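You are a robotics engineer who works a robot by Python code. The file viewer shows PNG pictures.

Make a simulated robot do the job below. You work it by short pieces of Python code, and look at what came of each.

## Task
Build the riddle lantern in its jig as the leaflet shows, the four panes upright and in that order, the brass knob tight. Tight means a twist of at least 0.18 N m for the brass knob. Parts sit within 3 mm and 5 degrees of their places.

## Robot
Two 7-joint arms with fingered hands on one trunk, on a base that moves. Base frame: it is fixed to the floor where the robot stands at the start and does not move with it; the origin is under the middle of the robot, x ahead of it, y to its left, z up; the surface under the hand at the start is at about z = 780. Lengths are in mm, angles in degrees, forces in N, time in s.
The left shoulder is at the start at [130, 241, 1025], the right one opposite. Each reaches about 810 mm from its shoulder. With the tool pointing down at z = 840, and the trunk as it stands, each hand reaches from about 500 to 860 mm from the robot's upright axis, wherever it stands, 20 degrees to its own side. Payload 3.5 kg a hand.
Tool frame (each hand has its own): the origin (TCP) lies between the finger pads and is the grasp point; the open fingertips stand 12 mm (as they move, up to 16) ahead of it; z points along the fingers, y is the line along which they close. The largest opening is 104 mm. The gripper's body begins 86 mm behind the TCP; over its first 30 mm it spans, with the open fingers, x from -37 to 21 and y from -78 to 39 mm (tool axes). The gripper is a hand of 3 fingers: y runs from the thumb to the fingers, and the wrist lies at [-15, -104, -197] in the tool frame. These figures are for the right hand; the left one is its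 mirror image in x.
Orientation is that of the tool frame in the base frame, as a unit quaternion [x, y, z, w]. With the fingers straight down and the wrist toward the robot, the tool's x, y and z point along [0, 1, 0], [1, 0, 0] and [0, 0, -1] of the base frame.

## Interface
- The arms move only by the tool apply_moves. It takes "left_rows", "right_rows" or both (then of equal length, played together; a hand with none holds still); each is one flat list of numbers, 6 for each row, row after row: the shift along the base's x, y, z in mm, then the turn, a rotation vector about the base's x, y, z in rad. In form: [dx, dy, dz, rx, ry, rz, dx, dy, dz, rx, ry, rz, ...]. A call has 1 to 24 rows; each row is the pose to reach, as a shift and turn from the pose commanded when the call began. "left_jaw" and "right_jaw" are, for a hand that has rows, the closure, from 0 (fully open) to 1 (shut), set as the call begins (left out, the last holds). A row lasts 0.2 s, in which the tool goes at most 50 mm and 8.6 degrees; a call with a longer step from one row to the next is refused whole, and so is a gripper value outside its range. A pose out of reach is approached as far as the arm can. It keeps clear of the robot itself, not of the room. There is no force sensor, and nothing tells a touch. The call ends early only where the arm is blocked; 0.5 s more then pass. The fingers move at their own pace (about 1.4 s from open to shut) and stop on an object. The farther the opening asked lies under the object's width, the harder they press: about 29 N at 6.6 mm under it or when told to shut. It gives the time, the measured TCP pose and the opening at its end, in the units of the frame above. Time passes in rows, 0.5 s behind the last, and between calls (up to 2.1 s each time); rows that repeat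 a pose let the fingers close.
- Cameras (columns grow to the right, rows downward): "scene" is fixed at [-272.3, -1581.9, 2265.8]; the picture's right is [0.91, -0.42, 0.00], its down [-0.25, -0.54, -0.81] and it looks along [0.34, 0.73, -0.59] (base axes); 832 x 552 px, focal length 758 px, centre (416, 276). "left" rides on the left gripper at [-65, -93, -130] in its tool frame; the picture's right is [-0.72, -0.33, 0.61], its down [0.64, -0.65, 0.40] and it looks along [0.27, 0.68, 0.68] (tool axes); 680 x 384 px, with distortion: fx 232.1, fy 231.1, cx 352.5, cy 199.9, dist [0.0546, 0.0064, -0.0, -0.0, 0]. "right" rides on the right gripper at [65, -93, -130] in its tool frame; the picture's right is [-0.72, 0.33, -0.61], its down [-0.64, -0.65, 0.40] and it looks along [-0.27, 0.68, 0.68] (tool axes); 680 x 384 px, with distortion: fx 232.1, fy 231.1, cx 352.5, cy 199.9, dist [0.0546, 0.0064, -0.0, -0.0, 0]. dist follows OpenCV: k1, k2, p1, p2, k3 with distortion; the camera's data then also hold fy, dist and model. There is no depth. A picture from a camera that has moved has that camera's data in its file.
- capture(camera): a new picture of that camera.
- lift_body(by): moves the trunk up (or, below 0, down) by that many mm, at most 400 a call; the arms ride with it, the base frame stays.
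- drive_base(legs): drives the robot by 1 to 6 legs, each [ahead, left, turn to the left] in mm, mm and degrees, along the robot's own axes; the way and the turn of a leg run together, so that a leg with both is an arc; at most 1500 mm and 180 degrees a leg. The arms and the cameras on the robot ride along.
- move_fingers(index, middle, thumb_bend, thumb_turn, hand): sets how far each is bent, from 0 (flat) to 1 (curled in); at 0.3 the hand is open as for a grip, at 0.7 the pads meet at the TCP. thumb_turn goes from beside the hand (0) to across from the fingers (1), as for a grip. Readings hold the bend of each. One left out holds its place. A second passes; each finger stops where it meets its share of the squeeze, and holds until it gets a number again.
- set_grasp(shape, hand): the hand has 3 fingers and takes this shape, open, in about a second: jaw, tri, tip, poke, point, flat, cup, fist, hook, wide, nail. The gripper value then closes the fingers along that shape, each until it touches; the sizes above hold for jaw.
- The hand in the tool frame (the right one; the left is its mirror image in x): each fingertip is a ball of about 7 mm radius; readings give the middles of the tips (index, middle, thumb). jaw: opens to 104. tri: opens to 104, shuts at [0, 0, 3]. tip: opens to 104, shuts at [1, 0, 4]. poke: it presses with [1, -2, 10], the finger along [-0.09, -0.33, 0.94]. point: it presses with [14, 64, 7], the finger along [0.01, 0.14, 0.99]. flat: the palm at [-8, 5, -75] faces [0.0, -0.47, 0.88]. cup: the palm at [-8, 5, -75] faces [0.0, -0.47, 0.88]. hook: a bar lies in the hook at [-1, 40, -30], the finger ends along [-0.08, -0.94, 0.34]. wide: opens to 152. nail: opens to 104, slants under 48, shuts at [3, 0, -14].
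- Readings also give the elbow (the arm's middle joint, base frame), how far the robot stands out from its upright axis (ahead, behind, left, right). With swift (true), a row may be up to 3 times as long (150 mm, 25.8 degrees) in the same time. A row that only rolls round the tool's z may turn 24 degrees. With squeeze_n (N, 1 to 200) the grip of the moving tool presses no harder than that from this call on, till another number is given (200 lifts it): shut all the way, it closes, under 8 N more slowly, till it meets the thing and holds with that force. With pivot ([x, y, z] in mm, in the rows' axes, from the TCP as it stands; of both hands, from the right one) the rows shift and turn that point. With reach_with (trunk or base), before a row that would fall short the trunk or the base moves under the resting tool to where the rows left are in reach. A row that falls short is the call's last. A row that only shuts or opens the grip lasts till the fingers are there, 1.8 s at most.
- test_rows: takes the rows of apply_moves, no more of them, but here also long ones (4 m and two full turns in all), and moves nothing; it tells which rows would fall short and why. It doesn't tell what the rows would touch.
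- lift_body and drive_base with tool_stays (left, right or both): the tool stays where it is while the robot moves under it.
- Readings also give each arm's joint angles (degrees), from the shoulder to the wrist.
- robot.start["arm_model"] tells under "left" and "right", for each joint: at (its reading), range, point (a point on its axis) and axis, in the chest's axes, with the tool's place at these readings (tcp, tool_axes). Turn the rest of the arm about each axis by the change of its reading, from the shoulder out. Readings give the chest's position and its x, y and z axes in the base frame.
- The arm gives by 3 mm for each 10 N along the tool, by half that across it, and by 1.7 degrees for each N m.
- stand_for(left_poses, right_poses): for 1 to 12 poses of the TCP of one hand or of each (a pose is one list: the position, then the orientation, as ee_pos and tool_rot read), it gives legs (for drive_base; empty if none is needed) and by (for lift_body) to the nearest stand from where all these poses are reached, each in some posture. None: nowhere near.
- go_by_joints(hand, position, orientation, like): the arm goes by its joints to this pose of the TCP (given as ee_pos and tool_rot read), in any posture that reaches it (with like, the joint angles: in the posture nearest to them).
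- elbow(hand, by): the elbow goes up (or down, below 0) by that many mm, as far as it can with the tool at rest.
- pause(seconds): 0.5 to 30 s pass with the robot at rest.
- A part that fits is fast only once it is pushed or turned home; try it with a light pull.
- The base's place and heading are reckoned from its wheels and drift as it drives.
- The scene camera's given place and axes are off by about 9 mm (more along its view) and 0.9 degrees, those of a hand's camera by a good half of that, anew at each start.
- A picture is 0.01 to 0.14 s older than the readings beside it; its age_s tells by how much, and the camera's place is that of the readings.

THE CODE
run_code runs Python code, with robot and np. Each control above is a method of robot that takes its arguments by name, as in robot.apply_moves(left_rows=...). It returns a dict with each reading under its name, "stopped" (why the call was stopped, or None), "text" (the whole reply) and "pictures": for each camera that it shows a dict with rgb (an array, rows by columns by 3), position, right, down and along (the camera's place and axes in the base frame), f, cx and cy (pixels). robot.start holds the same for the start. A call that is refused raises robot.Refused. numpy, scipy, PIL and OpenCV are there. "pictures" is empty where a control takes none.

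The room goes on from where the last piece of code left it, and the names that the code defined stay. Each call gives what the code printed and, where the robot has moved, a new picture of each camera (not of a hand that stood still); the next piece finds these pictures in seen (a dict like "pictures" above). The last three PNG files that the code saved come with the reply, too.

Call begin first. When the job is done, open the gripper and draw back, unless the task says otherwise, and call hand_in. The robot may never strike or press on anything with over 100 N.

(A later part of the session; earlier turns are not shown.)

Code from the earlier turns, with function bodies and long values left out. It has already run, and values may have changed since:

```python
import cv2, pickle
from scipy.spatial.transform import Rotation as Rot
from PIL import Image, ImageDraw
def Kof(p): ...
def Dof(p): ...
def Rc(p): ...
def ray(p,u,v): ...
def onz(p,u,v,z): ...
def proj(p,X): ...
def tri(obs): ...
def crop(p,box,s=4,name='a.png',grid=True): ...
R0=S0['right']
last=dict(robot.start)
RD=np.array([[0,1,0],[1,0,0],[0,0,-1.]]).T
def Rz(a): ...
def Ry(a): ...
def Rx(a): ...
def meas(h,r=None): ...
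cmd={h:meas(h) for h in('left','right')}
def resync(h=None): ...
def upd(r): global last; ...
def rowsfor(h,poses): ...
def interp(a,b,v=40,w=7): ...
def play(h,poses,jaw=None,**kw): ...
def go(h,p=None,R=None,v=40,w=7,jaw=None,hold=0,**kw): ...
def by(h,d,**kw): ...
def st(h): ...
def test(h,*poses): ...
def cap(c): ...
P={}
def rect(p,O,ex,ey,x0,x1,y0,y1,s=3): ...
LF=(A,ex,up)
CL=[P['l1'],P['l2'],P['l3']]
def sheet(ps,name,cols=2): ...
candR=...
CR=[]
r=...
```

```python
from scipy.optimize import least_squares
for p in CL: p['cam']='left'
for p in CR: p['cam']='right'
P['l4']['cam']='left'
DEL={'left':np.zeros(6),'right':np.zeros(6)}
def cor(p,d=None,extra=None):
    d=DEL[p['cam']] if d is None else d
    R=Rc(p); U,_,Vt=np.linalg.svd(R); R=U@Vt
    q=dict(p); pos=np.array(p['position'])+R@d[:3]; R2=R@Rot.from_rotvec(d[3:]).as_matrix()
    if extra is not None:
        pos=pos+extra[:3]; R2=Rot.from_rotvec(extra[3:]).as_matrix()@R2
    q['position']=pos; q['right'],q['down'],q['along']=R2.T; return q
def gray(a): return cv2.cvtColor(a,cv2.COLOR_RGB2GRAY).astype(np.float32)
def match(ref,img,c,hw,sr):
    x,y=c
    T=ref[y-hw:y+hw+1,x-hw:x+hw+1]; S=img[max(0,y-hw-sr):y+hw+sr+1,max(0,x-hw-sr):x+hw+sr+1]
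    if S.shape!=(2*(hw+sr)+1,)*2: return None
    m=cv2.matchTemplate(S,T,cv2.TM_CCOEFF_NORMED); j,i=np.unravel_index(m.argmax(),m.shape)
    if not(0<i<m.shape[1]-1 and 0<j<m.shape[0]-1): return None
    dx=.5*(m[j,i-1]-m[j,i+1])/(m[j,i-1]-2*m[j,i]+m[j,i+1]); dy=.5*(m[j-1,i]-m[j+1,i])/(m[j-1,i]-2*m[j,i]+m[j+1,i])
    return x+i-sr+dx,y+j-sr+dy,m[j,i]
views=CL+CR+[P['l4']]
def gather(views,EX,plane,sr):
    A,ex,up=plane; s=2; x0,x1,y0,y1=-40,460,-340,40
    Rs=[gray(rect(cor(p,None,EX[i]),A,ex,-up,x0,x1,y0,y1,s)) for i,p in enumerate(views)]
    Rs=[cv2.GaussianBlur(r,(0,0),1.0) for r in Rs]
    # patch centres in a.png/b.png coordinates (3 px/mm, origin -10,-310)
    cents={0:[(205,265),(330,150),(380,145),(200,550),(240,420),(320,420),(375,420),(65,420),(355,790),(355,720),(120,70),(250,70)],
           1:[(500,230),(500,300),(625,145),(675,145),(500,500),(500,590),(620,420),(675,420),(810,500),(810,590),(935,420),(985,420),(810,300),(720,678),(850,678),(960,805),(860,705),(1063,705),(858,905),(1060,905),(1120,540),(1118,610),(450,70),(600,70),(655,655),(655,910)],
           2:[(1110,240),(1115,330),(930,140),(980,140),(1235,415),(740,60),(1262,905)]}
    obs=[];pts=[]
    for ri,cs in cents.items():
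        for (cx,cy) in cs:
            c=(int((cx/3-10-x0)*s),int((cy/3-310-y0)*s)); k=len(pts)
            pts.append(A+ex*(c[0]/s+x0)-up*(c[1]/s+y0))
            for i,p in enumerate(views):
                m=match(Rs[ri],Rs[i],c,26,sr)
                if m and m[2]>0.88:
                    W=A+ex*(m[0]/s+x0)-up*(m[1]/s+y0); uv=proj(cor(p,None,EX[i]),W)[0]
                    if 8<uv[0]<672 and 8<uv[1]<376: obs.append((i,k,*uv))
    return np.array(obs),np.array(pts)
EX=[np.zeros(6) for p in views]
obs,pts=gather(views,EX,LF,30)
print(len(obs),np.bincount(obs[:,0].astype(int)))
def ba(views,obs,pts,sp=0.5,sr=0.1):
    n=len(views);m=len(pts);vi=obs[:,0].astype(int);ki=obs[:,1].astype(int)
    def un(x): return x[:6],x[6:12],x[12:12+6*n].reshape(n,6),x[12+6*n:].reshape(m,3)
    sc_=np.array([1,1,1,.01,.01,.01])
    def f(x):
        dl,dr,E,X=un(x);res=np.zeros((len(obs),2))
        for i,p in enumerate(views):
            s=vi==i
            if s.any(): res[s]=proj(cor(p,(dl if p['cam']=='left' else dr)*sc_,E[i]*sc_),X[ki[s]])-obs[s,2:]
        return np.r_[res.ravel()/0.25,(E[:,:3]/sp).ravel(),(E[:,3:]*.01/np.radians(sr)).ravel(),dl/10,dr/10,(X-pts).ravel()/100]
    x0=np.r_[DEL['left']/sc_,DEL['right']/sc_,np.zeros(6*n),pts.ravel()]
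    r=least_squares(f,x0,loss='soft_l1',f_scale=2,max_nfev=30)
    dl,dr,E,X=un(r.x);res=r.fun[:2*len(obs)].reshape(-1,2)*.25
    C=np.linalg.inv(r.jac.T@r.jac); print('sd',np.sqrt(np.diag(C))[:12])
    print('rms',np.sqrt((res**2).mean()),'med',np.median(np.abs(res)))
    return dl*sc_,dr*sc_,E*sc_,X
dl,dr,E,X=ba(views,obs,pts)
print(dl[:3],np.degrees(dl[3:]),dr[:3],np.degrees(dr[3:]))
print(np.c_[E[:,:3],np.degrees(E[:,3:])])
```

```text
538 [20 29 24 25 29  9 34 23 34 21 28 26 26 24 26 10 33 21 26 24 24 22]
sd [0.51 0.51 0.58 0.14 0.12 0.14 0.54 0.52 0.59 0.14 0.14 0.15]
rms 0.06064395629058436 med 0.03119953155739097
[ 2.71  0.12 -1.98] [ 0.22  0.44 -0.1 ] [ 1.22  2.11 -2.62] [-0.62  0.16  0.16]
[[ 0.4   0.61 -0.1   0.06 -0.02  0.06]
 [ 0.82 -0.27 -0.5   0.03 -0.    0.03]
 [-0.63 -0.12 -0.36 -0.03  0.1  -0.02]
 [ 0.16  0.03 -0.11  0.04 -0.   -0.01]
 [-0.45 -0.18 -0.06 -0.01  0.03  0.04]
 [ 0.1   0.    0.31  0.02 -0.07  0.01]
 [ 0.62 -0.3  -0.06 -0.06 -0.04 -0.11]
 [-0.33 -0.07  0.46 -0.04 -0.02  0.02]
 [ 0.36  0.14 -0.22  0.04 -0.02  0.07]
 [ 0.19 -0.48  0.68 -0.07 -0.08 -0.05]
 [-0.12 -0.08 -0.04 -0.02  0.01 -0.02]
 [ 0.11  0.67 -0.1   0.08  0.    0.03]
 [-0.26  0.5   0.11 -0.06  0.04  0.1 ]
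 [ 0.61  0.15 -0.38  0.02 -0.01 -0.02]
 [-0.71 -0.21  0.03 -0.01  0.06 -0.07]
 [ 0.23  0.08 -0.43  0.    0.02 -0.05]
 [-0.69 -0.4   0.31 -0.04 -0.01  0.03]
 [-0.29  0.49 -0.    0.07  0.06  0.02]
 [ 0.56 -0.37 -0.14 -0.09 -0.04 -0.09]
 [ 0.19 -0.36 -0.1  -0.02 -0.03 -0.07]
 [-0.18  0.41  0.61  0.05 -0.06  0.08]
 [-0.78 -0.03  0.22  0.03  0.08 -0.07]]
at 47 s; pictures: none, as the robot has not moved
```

```python
DEL['left']=dl;DEL['right']=dr;EX=list(E)
c0=X.mean(0);U,S_,Vt=np.linalg.svd(X-c0);nrm=Vt[2]*np.sign(Vt[2][2]);print('plane res',((X-c0)@nrm).std(),nrm)
A=LF[0]-nrm*((LF[0]-c0)@nrm);ex=np.cross([0,0,1],nrm);ex/=np.linalg.norm(ex);ex*=-np.sign(ex[1]);up=np.cross(nrm,ex);up*=np.sign(up[2]);LF=(A,ex,up);print(LF)
V=[cor(p,None,EX[i]) for i,p in enumerate(views)]
print(tri([(V[3],470,124),(V[5],391,544-384),(V[7],540,866-768),(V[10],535,105),(V[20],287,344-0)][:4]))
def top(p,z,x0,x1,y0,y1,s=4):
    # picture: up = +x, right = -y
    return rect(p,[0,0,z],[0,-1,0],[-1,0,0],-y1,-y0,-x1,-x0,s)
def tiles(ims,name,cols):
    h,w=ims[0].shape[:2];rows=(len(ims)+cols-1)//cols
    o=np.zeros((rows*h,cols*w,3),np.uint8)
    for i,a in enumerate(ims): o[i//cols*h:i//cols*h+h,i%cols*w:i%cols*w+w]=a[:h,:w]
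    Image.fromarray(o).save(name)
tiles([top(V[i],812,370,590,-120,110,2) for i in (3,5,7,10,13,15,17,19,20)],'a.png',3)
```

```text
plane res 2.0214006307443104 [-0.86 -0.06  0.5 ]
(array([595.41, 292.81, 787.91]), array([ 0.07, -1.  ,  0.  ]), array([0.5 , 0.04, 0.87]))
(array([538.69, -63.75, 817.5 ]), array([0.32, 0.85, 0.57, 0.23]))
at 47 s; pictures: a.png
```

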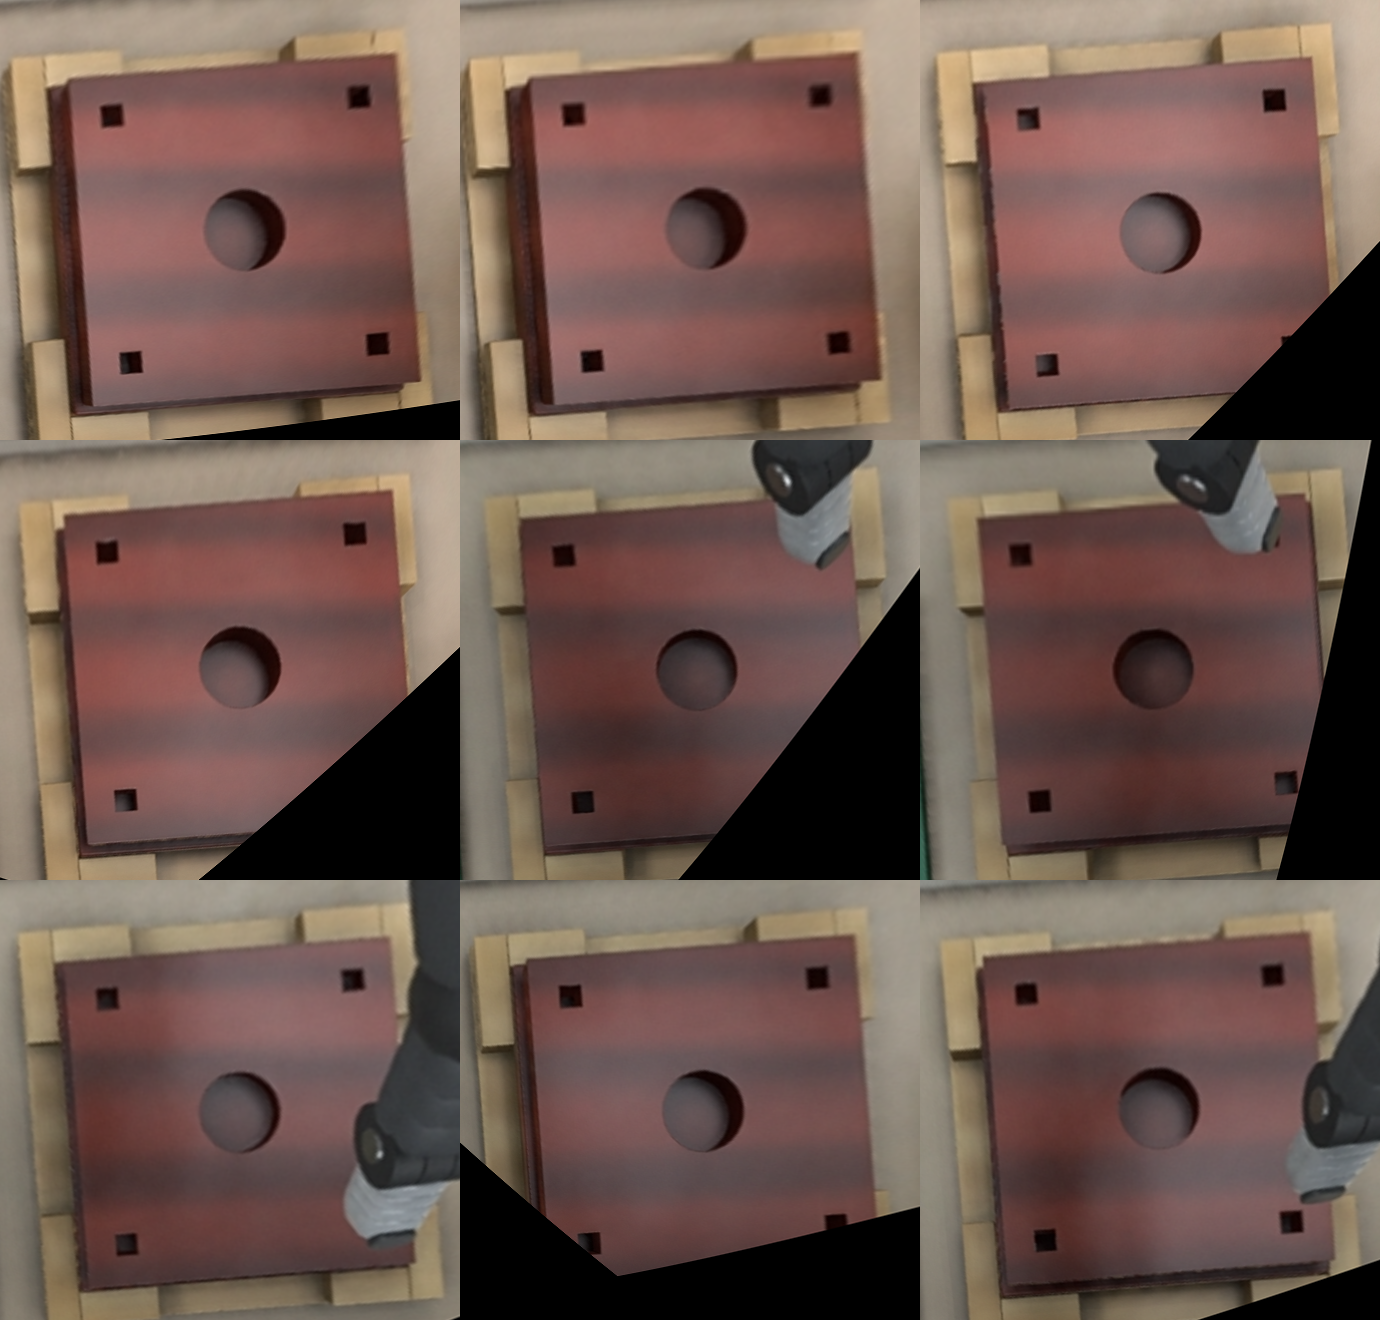

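```python
from scipy.ndimage import map_coordinates, gaussian_filter
print(np.round((X-c0)@nrm,1))
def sq(c,half,yaw,z,trim=0.15,hy=None):
    hy=half if hy is None else hy
    R=Rz(yaw)[:2,:2];cs=[np.r_[np.array(c[:2])+R@np.array(v),z] for v in((half,hy),(-half,hy),(-half,-hy),(half,-hy))]
    return [(cs[i]+(cs[(i+1)%4]-cs[i])*trim,cs[(i+1)%4]-(cs[(i+1)%4]-cs[i])*trim) for i in range(4)]
def circ(c,r,z,n=24,a0=0,a1=360):
    a=np.radians(np.linspace(a0,a1,n+1));q=np.c_[c[0]+r*np.cos(a),c[1]+r*np.sin(a),np.full(n+1,z)]
    return [(q[i],q[i+1]) for i in range(n)]
HM={}
def handmask(cam):
    return HM.get(cam)
def edgefit(model,x0,vs,srs=(4,2.5,1.5),ns=5,thr=4,fix=(),prior=None,verbose=True,masks=None):
    x=np.array(x0,float);free=[i for i in range(len(x)) if i not in fix]
    ims=[[gaussian_filter(np.sqrt(p['rgb'][...,c].astype(float))*16,0.5) for c in range(3)] for p in vs]
    def samp(x,vi):
        S=np.array(model(x,vs[vi]));t=(np.arange(ns)+.5)/ns
        W=(S[:,0,None]+(S[:,1]-S[:,0])[:,None]*t[None,:,None]).reshape(-1,3)
        D=np.repeat(S[:,1]-S[:,0],ns,0);return W,D/np.linalg.norm(D,axis=1)[:,None]
    for sr in srs:
        O=[]
        for vi,p in enumerate(vs):
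            W,D=samp(x,vi);u=proj(p,W);d=proj(p,W+D*.1)-u;d/=np.linalg.norm(d,axis=1)[:,None];n=np.c_[-d[:,1],d[:,0]]
            ts=np.arange(-sr-.5,sr+.51,.125);q=u[:,None]+n[:,None]*ts[None,:,None]
            g=0
            for c in range(3):
                pr=map_coordinates(ims[vi][c],[q[...,1],q[...,0]],order=3 if 0 else 1,mode='nearest');g=g+(pr[:,8:]-pr[:,:-8])**2
            g=np.sqrt(g/3);tt=ts[4:-4];k=g.argmax(1);gm=g.max(1)
            w=np.clip(g-0.6*gm[:,None],0,None)*(np.abs(tt[None]-tt[k][:,None])<1.2);te=(w*tt).sum(1)/(w.sum(1)+1e-9)
            H,Wd=p['rgb'].shape[:2]
            ok=(gm>thr)&(k>0)&(k<len(tt)-1)&(u[:,0]>5)&(u[:,0]<Wd-5)&(u[:,1]>5)&(u[:,1]<H-5)&((W-p['position'])@p['along']>10)
            m=masks[vi] if masks is not None else None
            if m is not None: ok&=~m[np.clip(u[:,1].astype(int),0,H-1),np.clip(u[:,0].astype(int),0,Wd-1)]
            O.append((ok,u+n*te[:,None],n))
        def f(y):
            xx=x.copy();xx[free]=y;r=[]
            for vi,p in enumerate(vs):
                ok,e,n=O[vi];W,_=samp(xx,vi);r.append(((proj(p,W)-e)*n).sum(1)[ok])
            if prior is not None: r.append((xx-np.array(x0))/np.array(prior)*0.3)
            return np.concatenate(r)
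        r=least_squares(f,x[free],loss='cauchy',f_scale=max(0.3,sr/6));x[free]=r.x
    if verbose:
        try: sd=np.sqrt(np.diag(np.linalg.inv(r.jac.T@r.jac)))*0.3
        except Exception: sd=None
        print('fit',x,'n',len(r.fun),'med',round(np.median(np.abs(r.fun)),2),'sd',sd)
    return x
def draw(p,segs,box=None,s=4,col=(0,255,255),pts=()):
    if box is None:
        u=proj(p,np.array(segs).reshape(-1,3));box=(int(max(0,u[:,0].min()-15)),int(max(0,u[:,1].min()-15)),int(min(p['rgb'].shape[1],u[:,0].max()+15)),int(min(p['rgb'].shape[0],u[:,1].max()+15)))
    im=Image.fromarray(p['rgb']).crop(box);im=im.resize((im.width*s,im.height*s),Image.BICUBIC);d=ImageDraw.Draw(im)
    for a,b in segs:
        u=(proj(p,np.linspace(a,b,6))-box[:2]+.5)*s;d.line([tuple(q) for q in u],fill=col,width=1)
    for q in pts:
        u=(proj(p,q)[0]-box[:2]+.5)*s;d.ellipse([u[0]-3,u[1]-3,u[0]+3,u[1]+3],outline=(255,0,255))
    return im
def side(ims,name,cols=None):
    cols=cols or len(ims);w=max(i.width for i in ims);h=max(i.height for i in ims);rows=(len(ims)+cols-1)//cols
    o=Image.new('RGB',(w*cols,h*rows))
    for k,i in enumerate(ims): o.paste(i,(k%cols*w,k//cols*h))
    o.save(name)
# hand masks from the low variance over the calibration sets
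for cam,Cs in(('left',CL),('right',CR)):
    m=np.zeros((384,680),np.uint8)
    poly=np.array([(0,195),(30,180),(190,148),(250,136),(290,148),(350,185),(345,215),(300,215),(345,270),(408,325),(405,358),(375,355),(300,315),(225,275),(180,330),(100,384),(0,384)]) if cam=='left' else np.array([(680,175),(600,152),(450,128),(410,138),(350,180),(355,215),(375,225),(340,270),(290,320),(292,345),(320,345),(400,300),(465,265),(500,320),(580,384),(680,384)])
    cv2.fillPoly(m,[poly],1);HM[cam]=m>0
def mbase(x,p=None):
    cx,cy,z,yaw,pitch,hs,r,half=x;S=[]
    for sx in(1,-1):
        for sy in(1,-1): S+=sq(np.array([cx,cy])+Rz(yaw)[:2,:2]@np.array([sx,sy])*pitch/2,hs/2,yaw,z)
    return S+circ((cx,cy),r,z,12)+sq((cx,cy),half,yaw,z,.05)
vb=[V[i] for i in(2,3,4,5,7,8,10,11,13,15,17,19,20)]
xb=edgefit(mbase,[475.5,-6.5,817.5,4.3,121,10.5,20,80],vb,masks=[HM[p['cam']] for p in vb])
for cam in('left','right'):
    vv=[p for p in vb if p['cam']==cam];edgefit(mbase,xb,vv,masks=[HM[cam]]*len(vv))
side([draw(V[i],mbase(xb),s=3) for i in(3,10,15,20)],'a.png',2)
```

```text
[-9.2  1.1  1.   1.3  1.2  1.   1.1 -6.9  1.   1.6  1.3  1.1  0.8  1.2  0.6  0.6  1.   0.8  0.6  0.6  0.6  0.1 -0.  -0.   0.4  0.6  0.2  0.1  0.5 -0.3  0.4
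 -0.  -5.2  0.1  0.8  0.8  0.4  0.7 -0.3 -0.1  0.  -0.2 -0.7  0.4 -0.7]
fit [473.3   -7.78 819.38   4.29 120.31  10.21  20.15  80.17] n 1682 med 0.21 sd [0.02 0.02 0.06 0.02 0.04 0.03 0.02 0.04]
fit [473.25  -7.72 819.42   4.29 120.38  10.25  20.15  80.17] n 911 med 0.19 sd [0.02 0.03 0.07 0.02 0.05 0.04 0.02 0.04]
fit [473.34  -7.84 819.52   4.31 120.12  10.17  20.13  80.11] n 770 med 0.21 sd [0.03 0.03 0.11 0.02 0.07 0.05 0.03 0.06]
at 47 s; pictures: a.png
```

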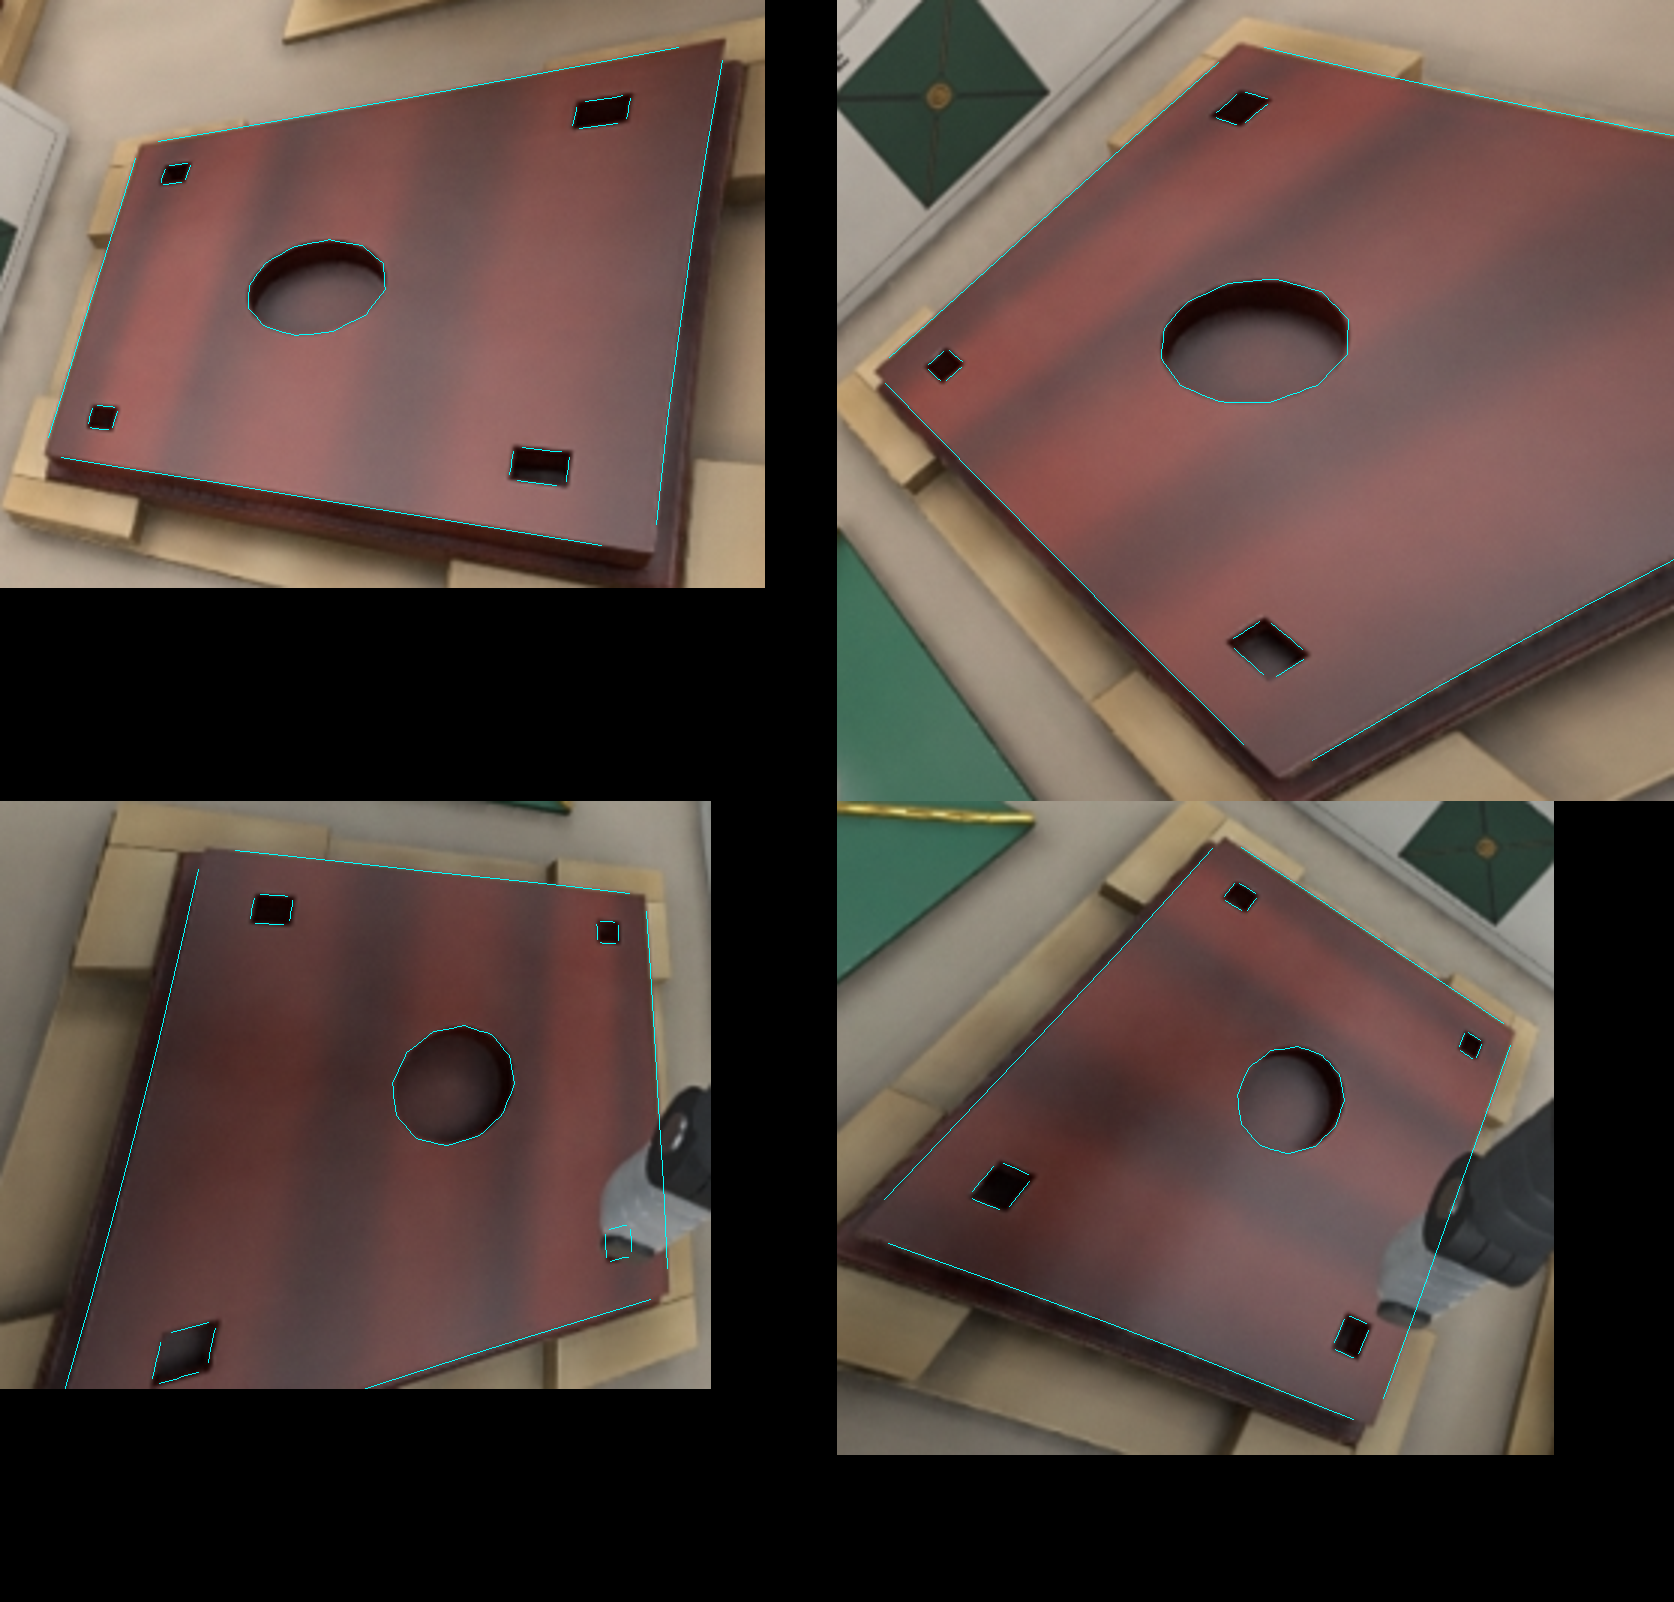

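```python
_cap=cap
def capc(c):
    p=_cap(c);p['cam']=c;q=cor(p);q['raw']=p
    # tool orientation at the precision of the camera's axes
    return q
print('flame',tri([(V[0],333,212),(V[21],381,167)]),'knob',tri([(V[1],252,330),(V[21],346,234),(V[6],268,738-384)]))
go('right',(520,-200,1100),RD)
test('left',((600,380,960),RD),((620,420,920),Rz(-20)@RD),((560,440,930),Rz(25)@RD),((700,345,830),RD),((690,500,800),RD))
```

```text
flame (array([737.29, 354.39, 850.46]), array([1.67, 1.67])) knob (array([702.77, 521.22, 793.66]), array([1.63, 0.41, 1.94]))
left hand would fall short: row 5 (row 5: the arm is stretched; short by 8.0 mm and 0.0 degrees; the last pose is in reach with the trunk moved by -100.0 mm; with reach_with the robot looks for a place from which the rows are in reach)
left fingertips at the last pose, as now bent (base frame): [[747.0, 494.0, 798.0], [748.0, 511.0, 797.0], [630.0, 501.0, 799.0]]
at 49 s; pictures: scene, right
```

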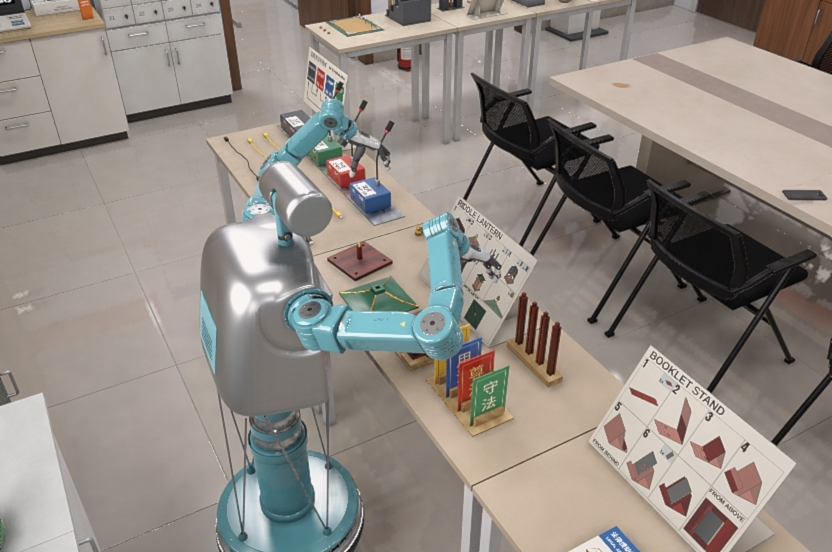

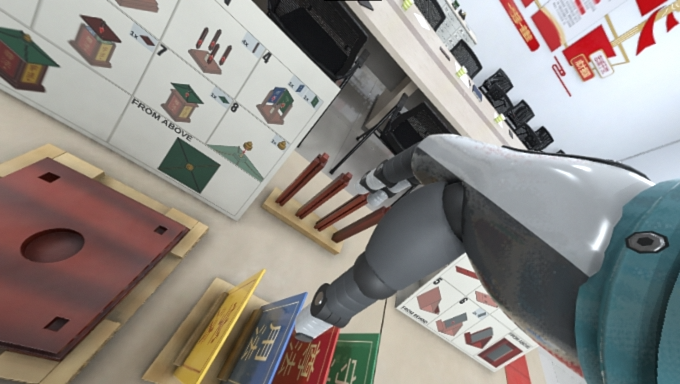

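```python
Q=[]
for c in [((560,470,1000),Rz(-10)@RD),((660,470,920),Rz(-25)@RD),((620,420,900),Rz(35)@RD),((470,500,960),Rz(-20)@RD)]:
    test('left',c)
for c in [((560,470,1000),Rz(-10)@RD),((660,470,920),Rz(-25)@RD),((620,420,900),Rz(35)@RD)]:
    r=go('left',c[0],c[1],hold=2); st('left'); Q.append(capc('left'))
    if r.get('stopped'): break
sheet(Q,'a.png')
```

```text
every row is in reach
left fingertips at the last pose, as now bent (base frame): [[615.0, 454.0, 998.0], [619.0, 471.0, 997.0], [501.0, 481.0, 999.0]]
every row is in reach
left fingertips at the last pose, as now bent (base frame): [[709.0, 440.0, 918.0], [717.0, 455.0, 917.0], [605.0, 495.0, 919.0]]
every row is in reach
left fingertips at the last pose, as now bent (base frame): [[670.0, 448.0, 898.0], [661.0, 463.0, 897.0], [570.0, 387.0, 899.0]]
every row is in reach
left fingertips at the last pose, as now bent (base frame): [[521.0, 475.0, 958.0], [528.0, 490.0, 957.0], [413.0, 521.0, 959.0]]
left pos [ 557.1  469.2 1002.9] err [-2.9 -0.8  2.9] roterr [ 0.01  0.16 -0.3 ] gap 104.0 j [71.0, 71.1, -40.1, 87.0, 79.3, -74.1, -0.5] t 50.7
left pos [658.8 471.5 921.5] err [-1.2  1.5  1.5] roterr [-0.16  0.04 -0.42] gap 104.0 j [82.0, 44.2, -42.5, 37.9, 78.9, -71.1, -42.3] t 52.2
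left pos [619.8 419.9 902.7] err [-0.2 -0.1  2.7] roterr [-0.1   0.05 -0.18] gap 104.0 j [69.9, 53.0, -51.7, 87.0, 39.2, -82.5, 59.8] t 54.4
at 54 s; pictures: scene, left, a.png
```

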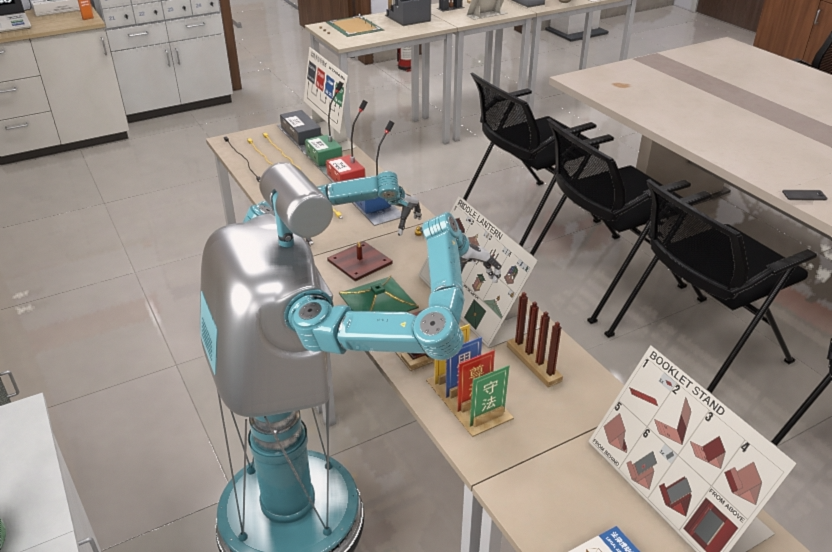

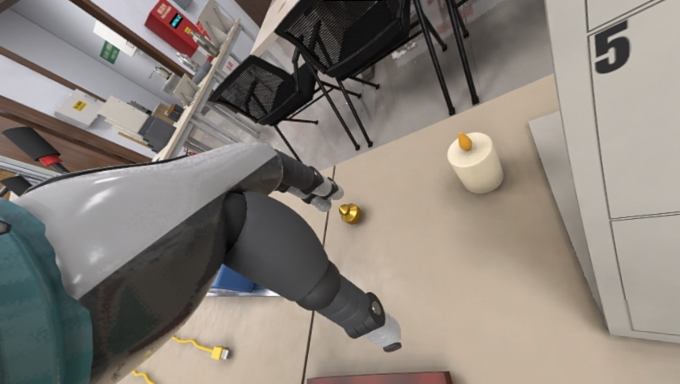

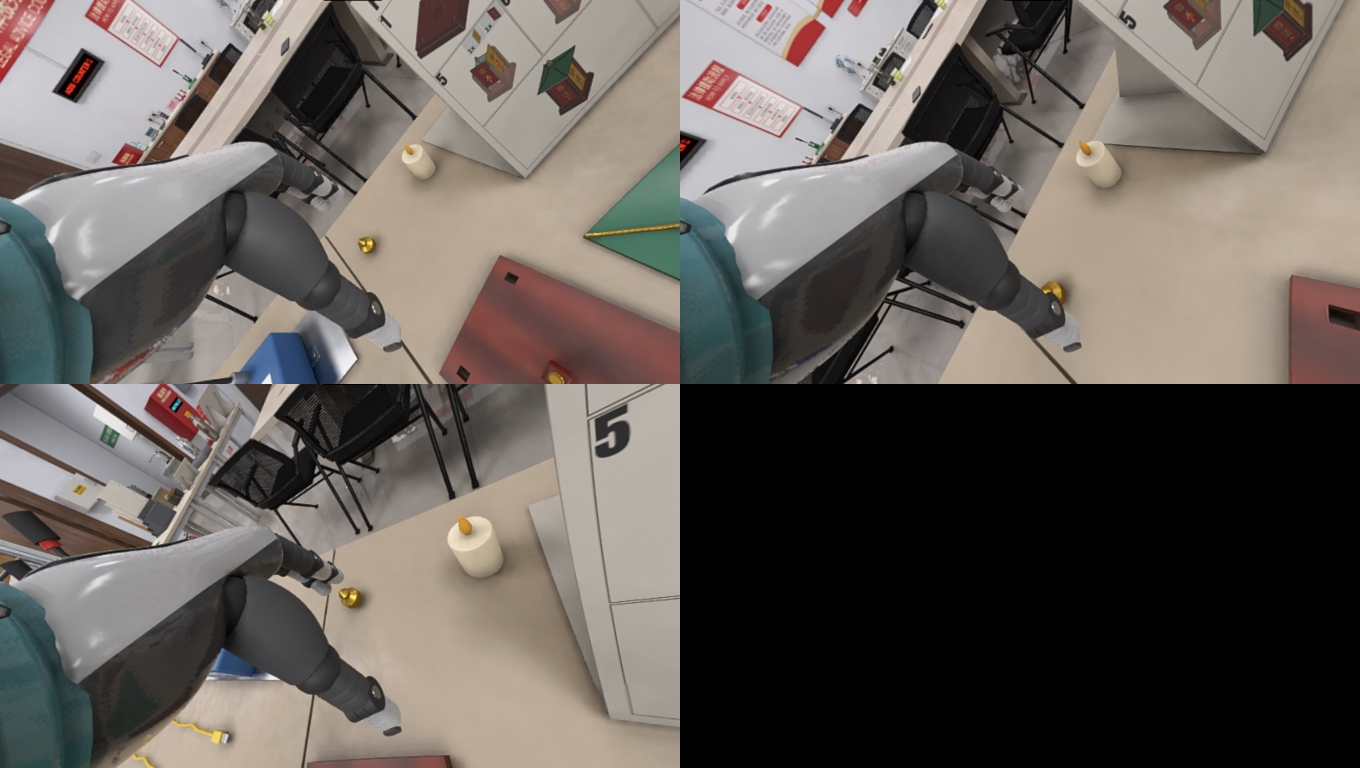

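```python
def cylsil(c,r,z0,z1,p,trim=.1):
    d=p['position'][:2]-np.array(c[:2]);D=np.linalg.norm(d);a=np.arctan2(d[1],d[0]);b=np.arccos(min(1,r/D))
    S=[]
    for s in(1,-1):
        q=np.array(c[:2])+r*np.array([np.cos(a+s*b),np.sin(a+s*b)]);S.append((np.r_[q,z0+(z1-z0)*trim],np.r_[q,z1-(z1-z0)*trim]))
    return S,np.degrees(a),np.degrees(b)
def mcyl(x,p):
    cx,cy,r,z0,z1=x;S,a,b=cylsil((cx,cy),r,z0,z1,p)
    return S+circ((cx,cy),r,z1,16)+circ((cx,cy),r,z0,6,a-b*.9,a+b*.9)
print(tri([(Q[0],408,146),(Q[1],400,141),(Q[2],461,133)]))
xc=edgefit(mcyl,[736,354,19,780,836],Q+[V[0]],srs=(6,4,2.5,1.5),ns=3)
side([draw(p,mcyl(xc,p),s=6) for p in Q+[V[0]]],'a.png',2)
kn,_=tri([(Q[0],366,245),(Q[2],350,213),(V[1],252,331)]);print(kn,_)
side([draw(p,circ(kn,14,780),s=10,box=tuple(int(v) for v in np.r_[proj(p,kn)[0]-25,proj(p,kn)[0]+25])) for p in [Q[0],Q[2],V[6],V[18]]],'b.png',2)
print(last['left_elbow'])
```

```text
(array([727.8 , 348.62, 859.19]), array([2.99, 1.03, 1.97]))
fit [728.31 349.83  19.07 781.39 836.68] n 270 med 0.22 sd [0.16 0.06 0.05 0.35 0.21]
[703.89 523.27 791.1 ] [0.26 0.36 0.31]
[266.5, 467.4, 1055.2]
at 54 s; pictures: a.png, b.png
```

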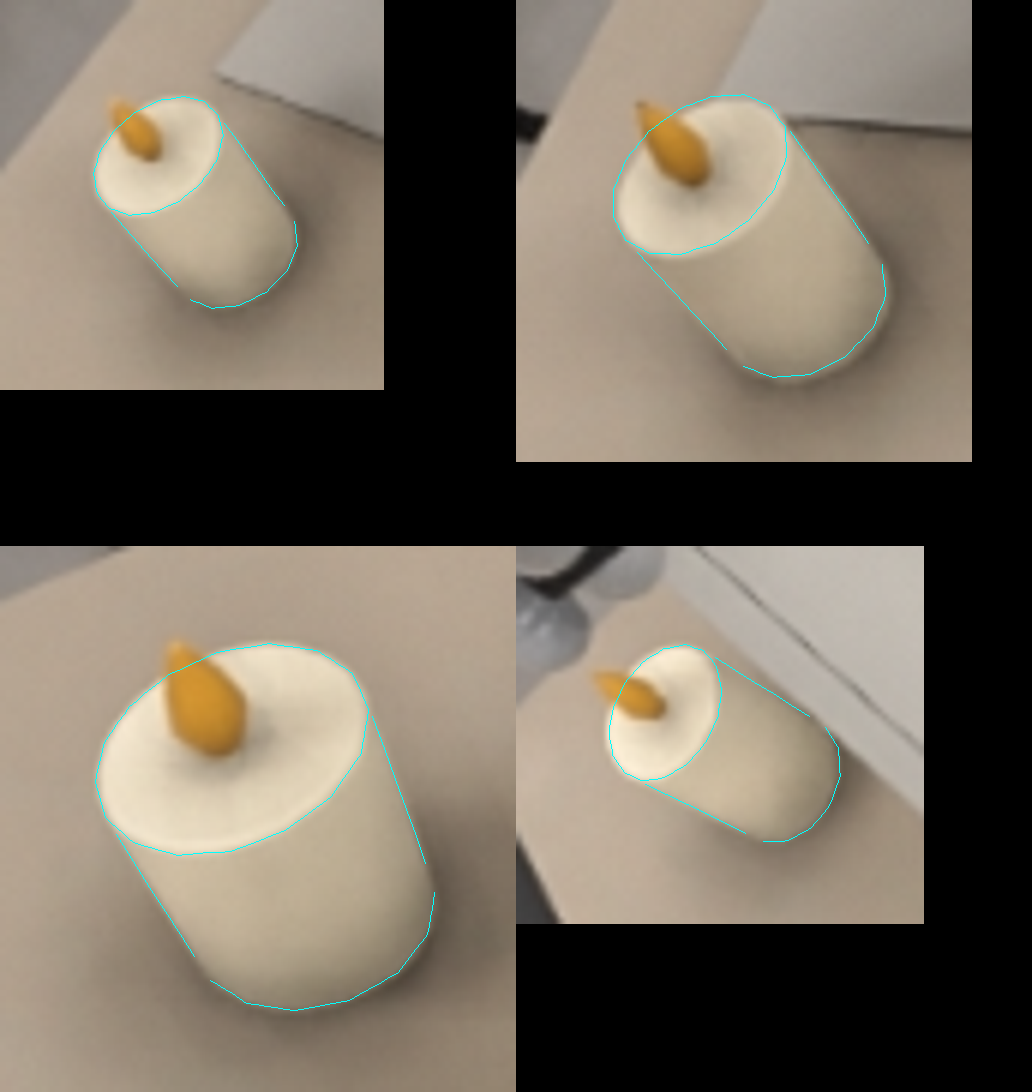

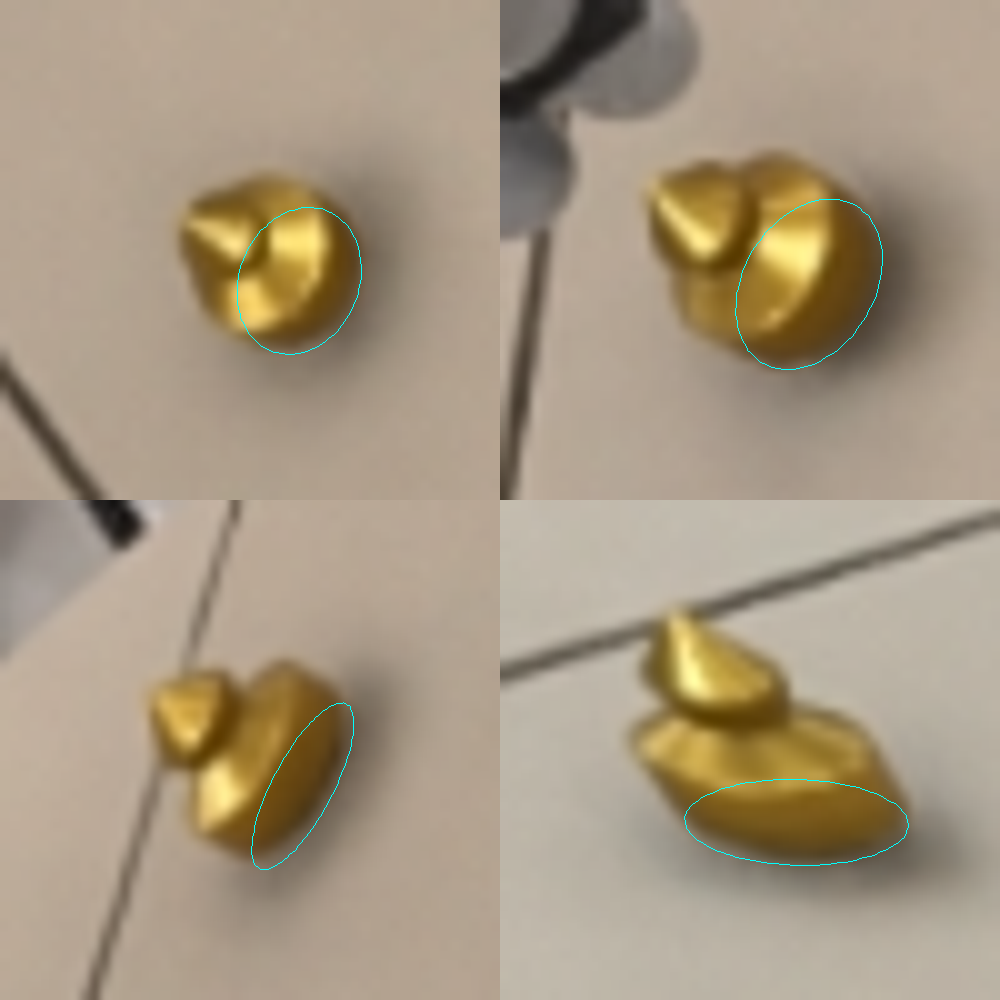

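```python
for yaw in(-10,-20,-30,-45):
    print(yaw);test('left',((660,420,900),Rz(yaw)@RD),((728,350,885),Rz(yaw)@RD),((728,350,818),Rz(yaw)@RD))
print(robot.stand_for(left_poses=[[728,350,818]+list(Rot.from_matrix(Rz(-25)@RD).as_quat())])['text'])
print('board left edge',[LF[0]+LF[2]*s for s in(0,100,200,300)])
print(tri([(Q[2],529,123),(Q[0],423,140)]))
```

```text
-10
every row is in reach
left fingertips at the last pose, as now bent (base frame): [[783.0, 334.0, 816.0], [787.0, 351.0, 815.0], [669.0, 361.0, 817.0]]
-20
left hand would fall short: row 3 (row 3: the arm is stretched; short by 7.0 mm and 0.0 degrees; another posture of the arm reaches the last pose; with reach_with the robot looks for a place from which the rows are in reach)
left fingertips at the last pose, as now bent (base frame): [[779.0, 325.0, 816.0], [786.0, 340.0, 815.0], [671.0, 371.0, 817.0]]
-30
left hand would fall short: row 2, 3 (row 2: the arm is stretched; short by 13.0 mm and 0.0 degrees; the last pose is in reach with the trunk moved by -150.0 mm; with reach_with the robot looks for a place from which the rows are in reach)
left fingertips at the last pose, as now bent (base frame): [[774.0, 316.0, 816.0], [783.0, 330.0, 815.0], [676.0, 380.0, 817.0]]
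-45
left hand would fall short: row 2, 3 (row 2: the arm is stretched; short by 80.0 mm and 0.0 degrees; the last pose is in reach with the trunk moved by -200.0 mm; with reach_with the robot looks for a place from which the rows are in reach)
left fingertips at the last pose, as now bent (base frame): [[763.0, 305.0, 816.0], [776.0, 316.0, 815.0], [685.0, 392.0, 817.0]]
legs: [[150.0, 0.0, 0.0]]
by: 0.0
board left edge [array([595.41, 292.81, 787.91]), array([645.17, 296.4 , 874.58]), array([694.92, 299.99, 961.25]), array([ 744.68,  303.57, 1047.92])]
(array([781.97, 303.36, 781.35]), array([0.7, 0.7]))
at 54 s; pictures: scene
```

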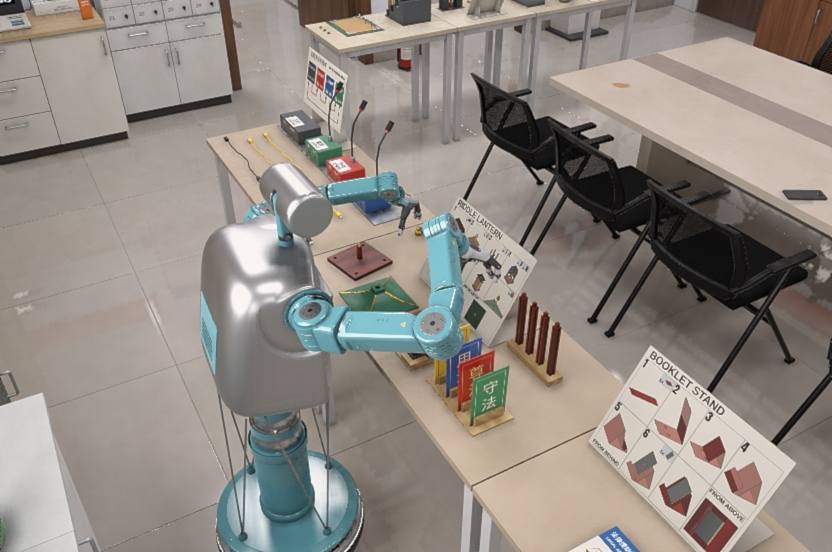

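```python
go('right',(520,-220,1150),RD)
go('left',(600,420,1020),Rz(-15)@RD,jaw=0.3)
r=upd(robot.lift_body(by=-90)); resync(); st('left');st('right'); print(last['chest position'],last['right_elbow'],last['left_elbow'])
Rg=Rz(-20)@RD
test('left',((660,400,900),Rg),((728,350,885),Rg),((728,350,818),Rg))
```

```text
left pos [598.8 421.2 933.8] err [0. 0. 0.] roterr [0. 0. 0.] gap 71.6 j [72.4, 60.4, -23.8, 90.8, 71.2, -87.3, 0.0] t 59.2
right pos [ 519.1 -219.5 1062.5] err [0. 0. 0.] roterr [0. 0. 0.] gap 103.4 j [108.1, 44.0, -46.2, 114.6, 73.2, -114.8, 57.4] t 59.2
[101.9, -0.3, 1052.0] [354.6, -435.9, 1073.3] [268.5, 497.5, 979.3]
every row is in reach
left fingertips at the last pose, as now bent (base frame): [[767.0, 328.0, 812.0], [772.0, 345.0, 812.0], [687.0, 364.0, 813.0]]
at 59 s; pictures: scene, right, left
```

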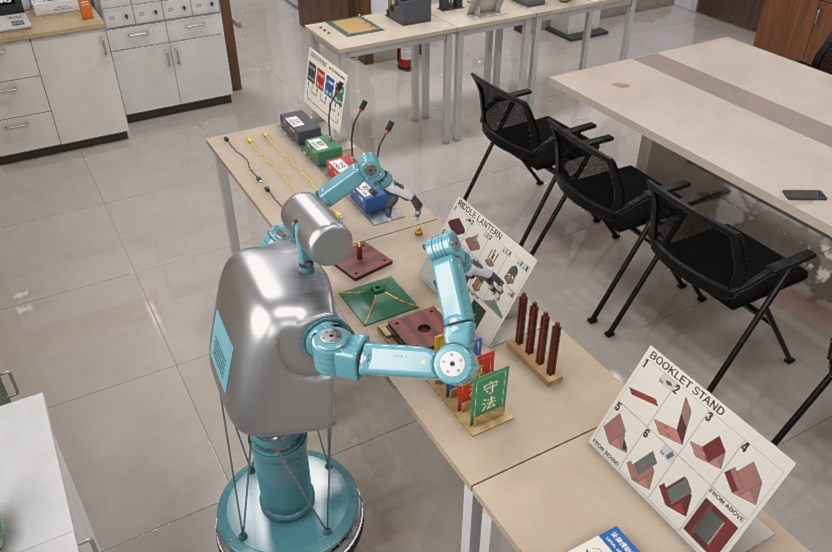

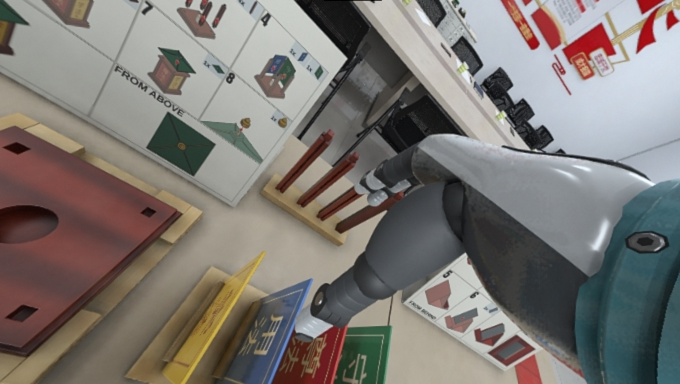

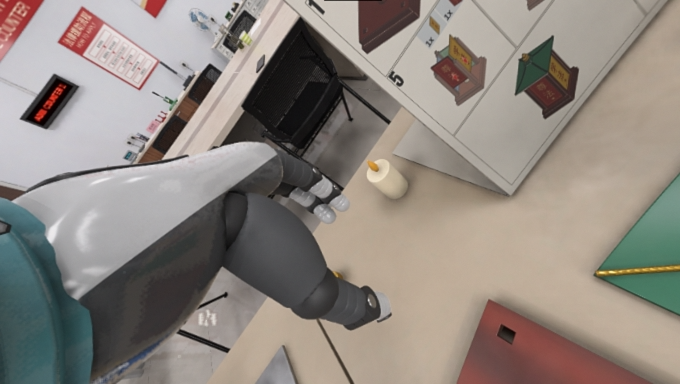

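```python
upd(robot.elbow(hand='left',by=90)); print(last['left_elbow']); st('left')
def exact(h,p,R,n=2,tol=0.5,rtol=0.25,v=40,**kw):
    """go so that the measured pose equals (p,R); keeps the present offset as first guess"""
    p=np.array(p,float)
    for i in range(n+1):
        mp,mR=meas(h);dp=p-mp;dR=R@mR.T
        if i>0 and np.linalg.norm(dp)<tol and np.degrees(Rot.from_matrix(dR).magnitude())<rtol: break
        r=go(h,cmd[h][0]+dp,dR@cmd[h][1],v=v,hold=1,**kw); kw.pop('jaw',None)
        if r.get('stopped'): return r
    mp,mR=meas(h);print(h,'at',mp,'off',mp-p,np.degrees(Rot.from_matrix(mR@R.T).as_rotvec()),'gap',last[h+'_finger_gap']);return r
go('left',(670,390,900),Rg)
exact('left',(728.3,349.3,885),Rg,v=25); print(last['left_elbow'],last['left_fingertips'])
p=capc('left');Q.append(p)
x=edgefit(mcyl,xc,[p],fix=(2,3,4),srs=(3,2),masks=[HM['left']])
draw(p,mcyl(xc,p),s=4,box=(280,150,480,384)).save('a.png')
```

```text
[235.9, 522.8, 1059.8]
left pos [600.  420.3 930.5] err [ 1.2 -0.9 -3.3] roterr [ 0.02  0.16 -0.  ] gap 71.6 j [111.8, 72.8, -81.5, 90.7, 89.8, -66.6, 3.5] t 61.2
left at [728.4 349.5 884.4] off [ 0.1  0.2 -0.6] [-0.16  0.03 -0.11] gap 71.6
[356.8, 425.5, 1051.5] [[-6.2, 44.2, 3.6], [10.6, 43.0, 4.3], [0.0, -44.9, 2.7]]
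numpy/_core/fromnumeric.py:3860: RuntimeWarning: Mean of empty slice.
  return _methods._mean(a, axis=axis, dtype=dtype,
numpy/_core/_methods.py:144: RuntimeWarning: invalid value encountered in scalar divide
  ret = ret.dtype.type(ret / rcount)
fit [728.31 349.83  19.07 781.39 836.68] n 0 med nan sd None
at 64 s; pictures: scene, left, a.png
```

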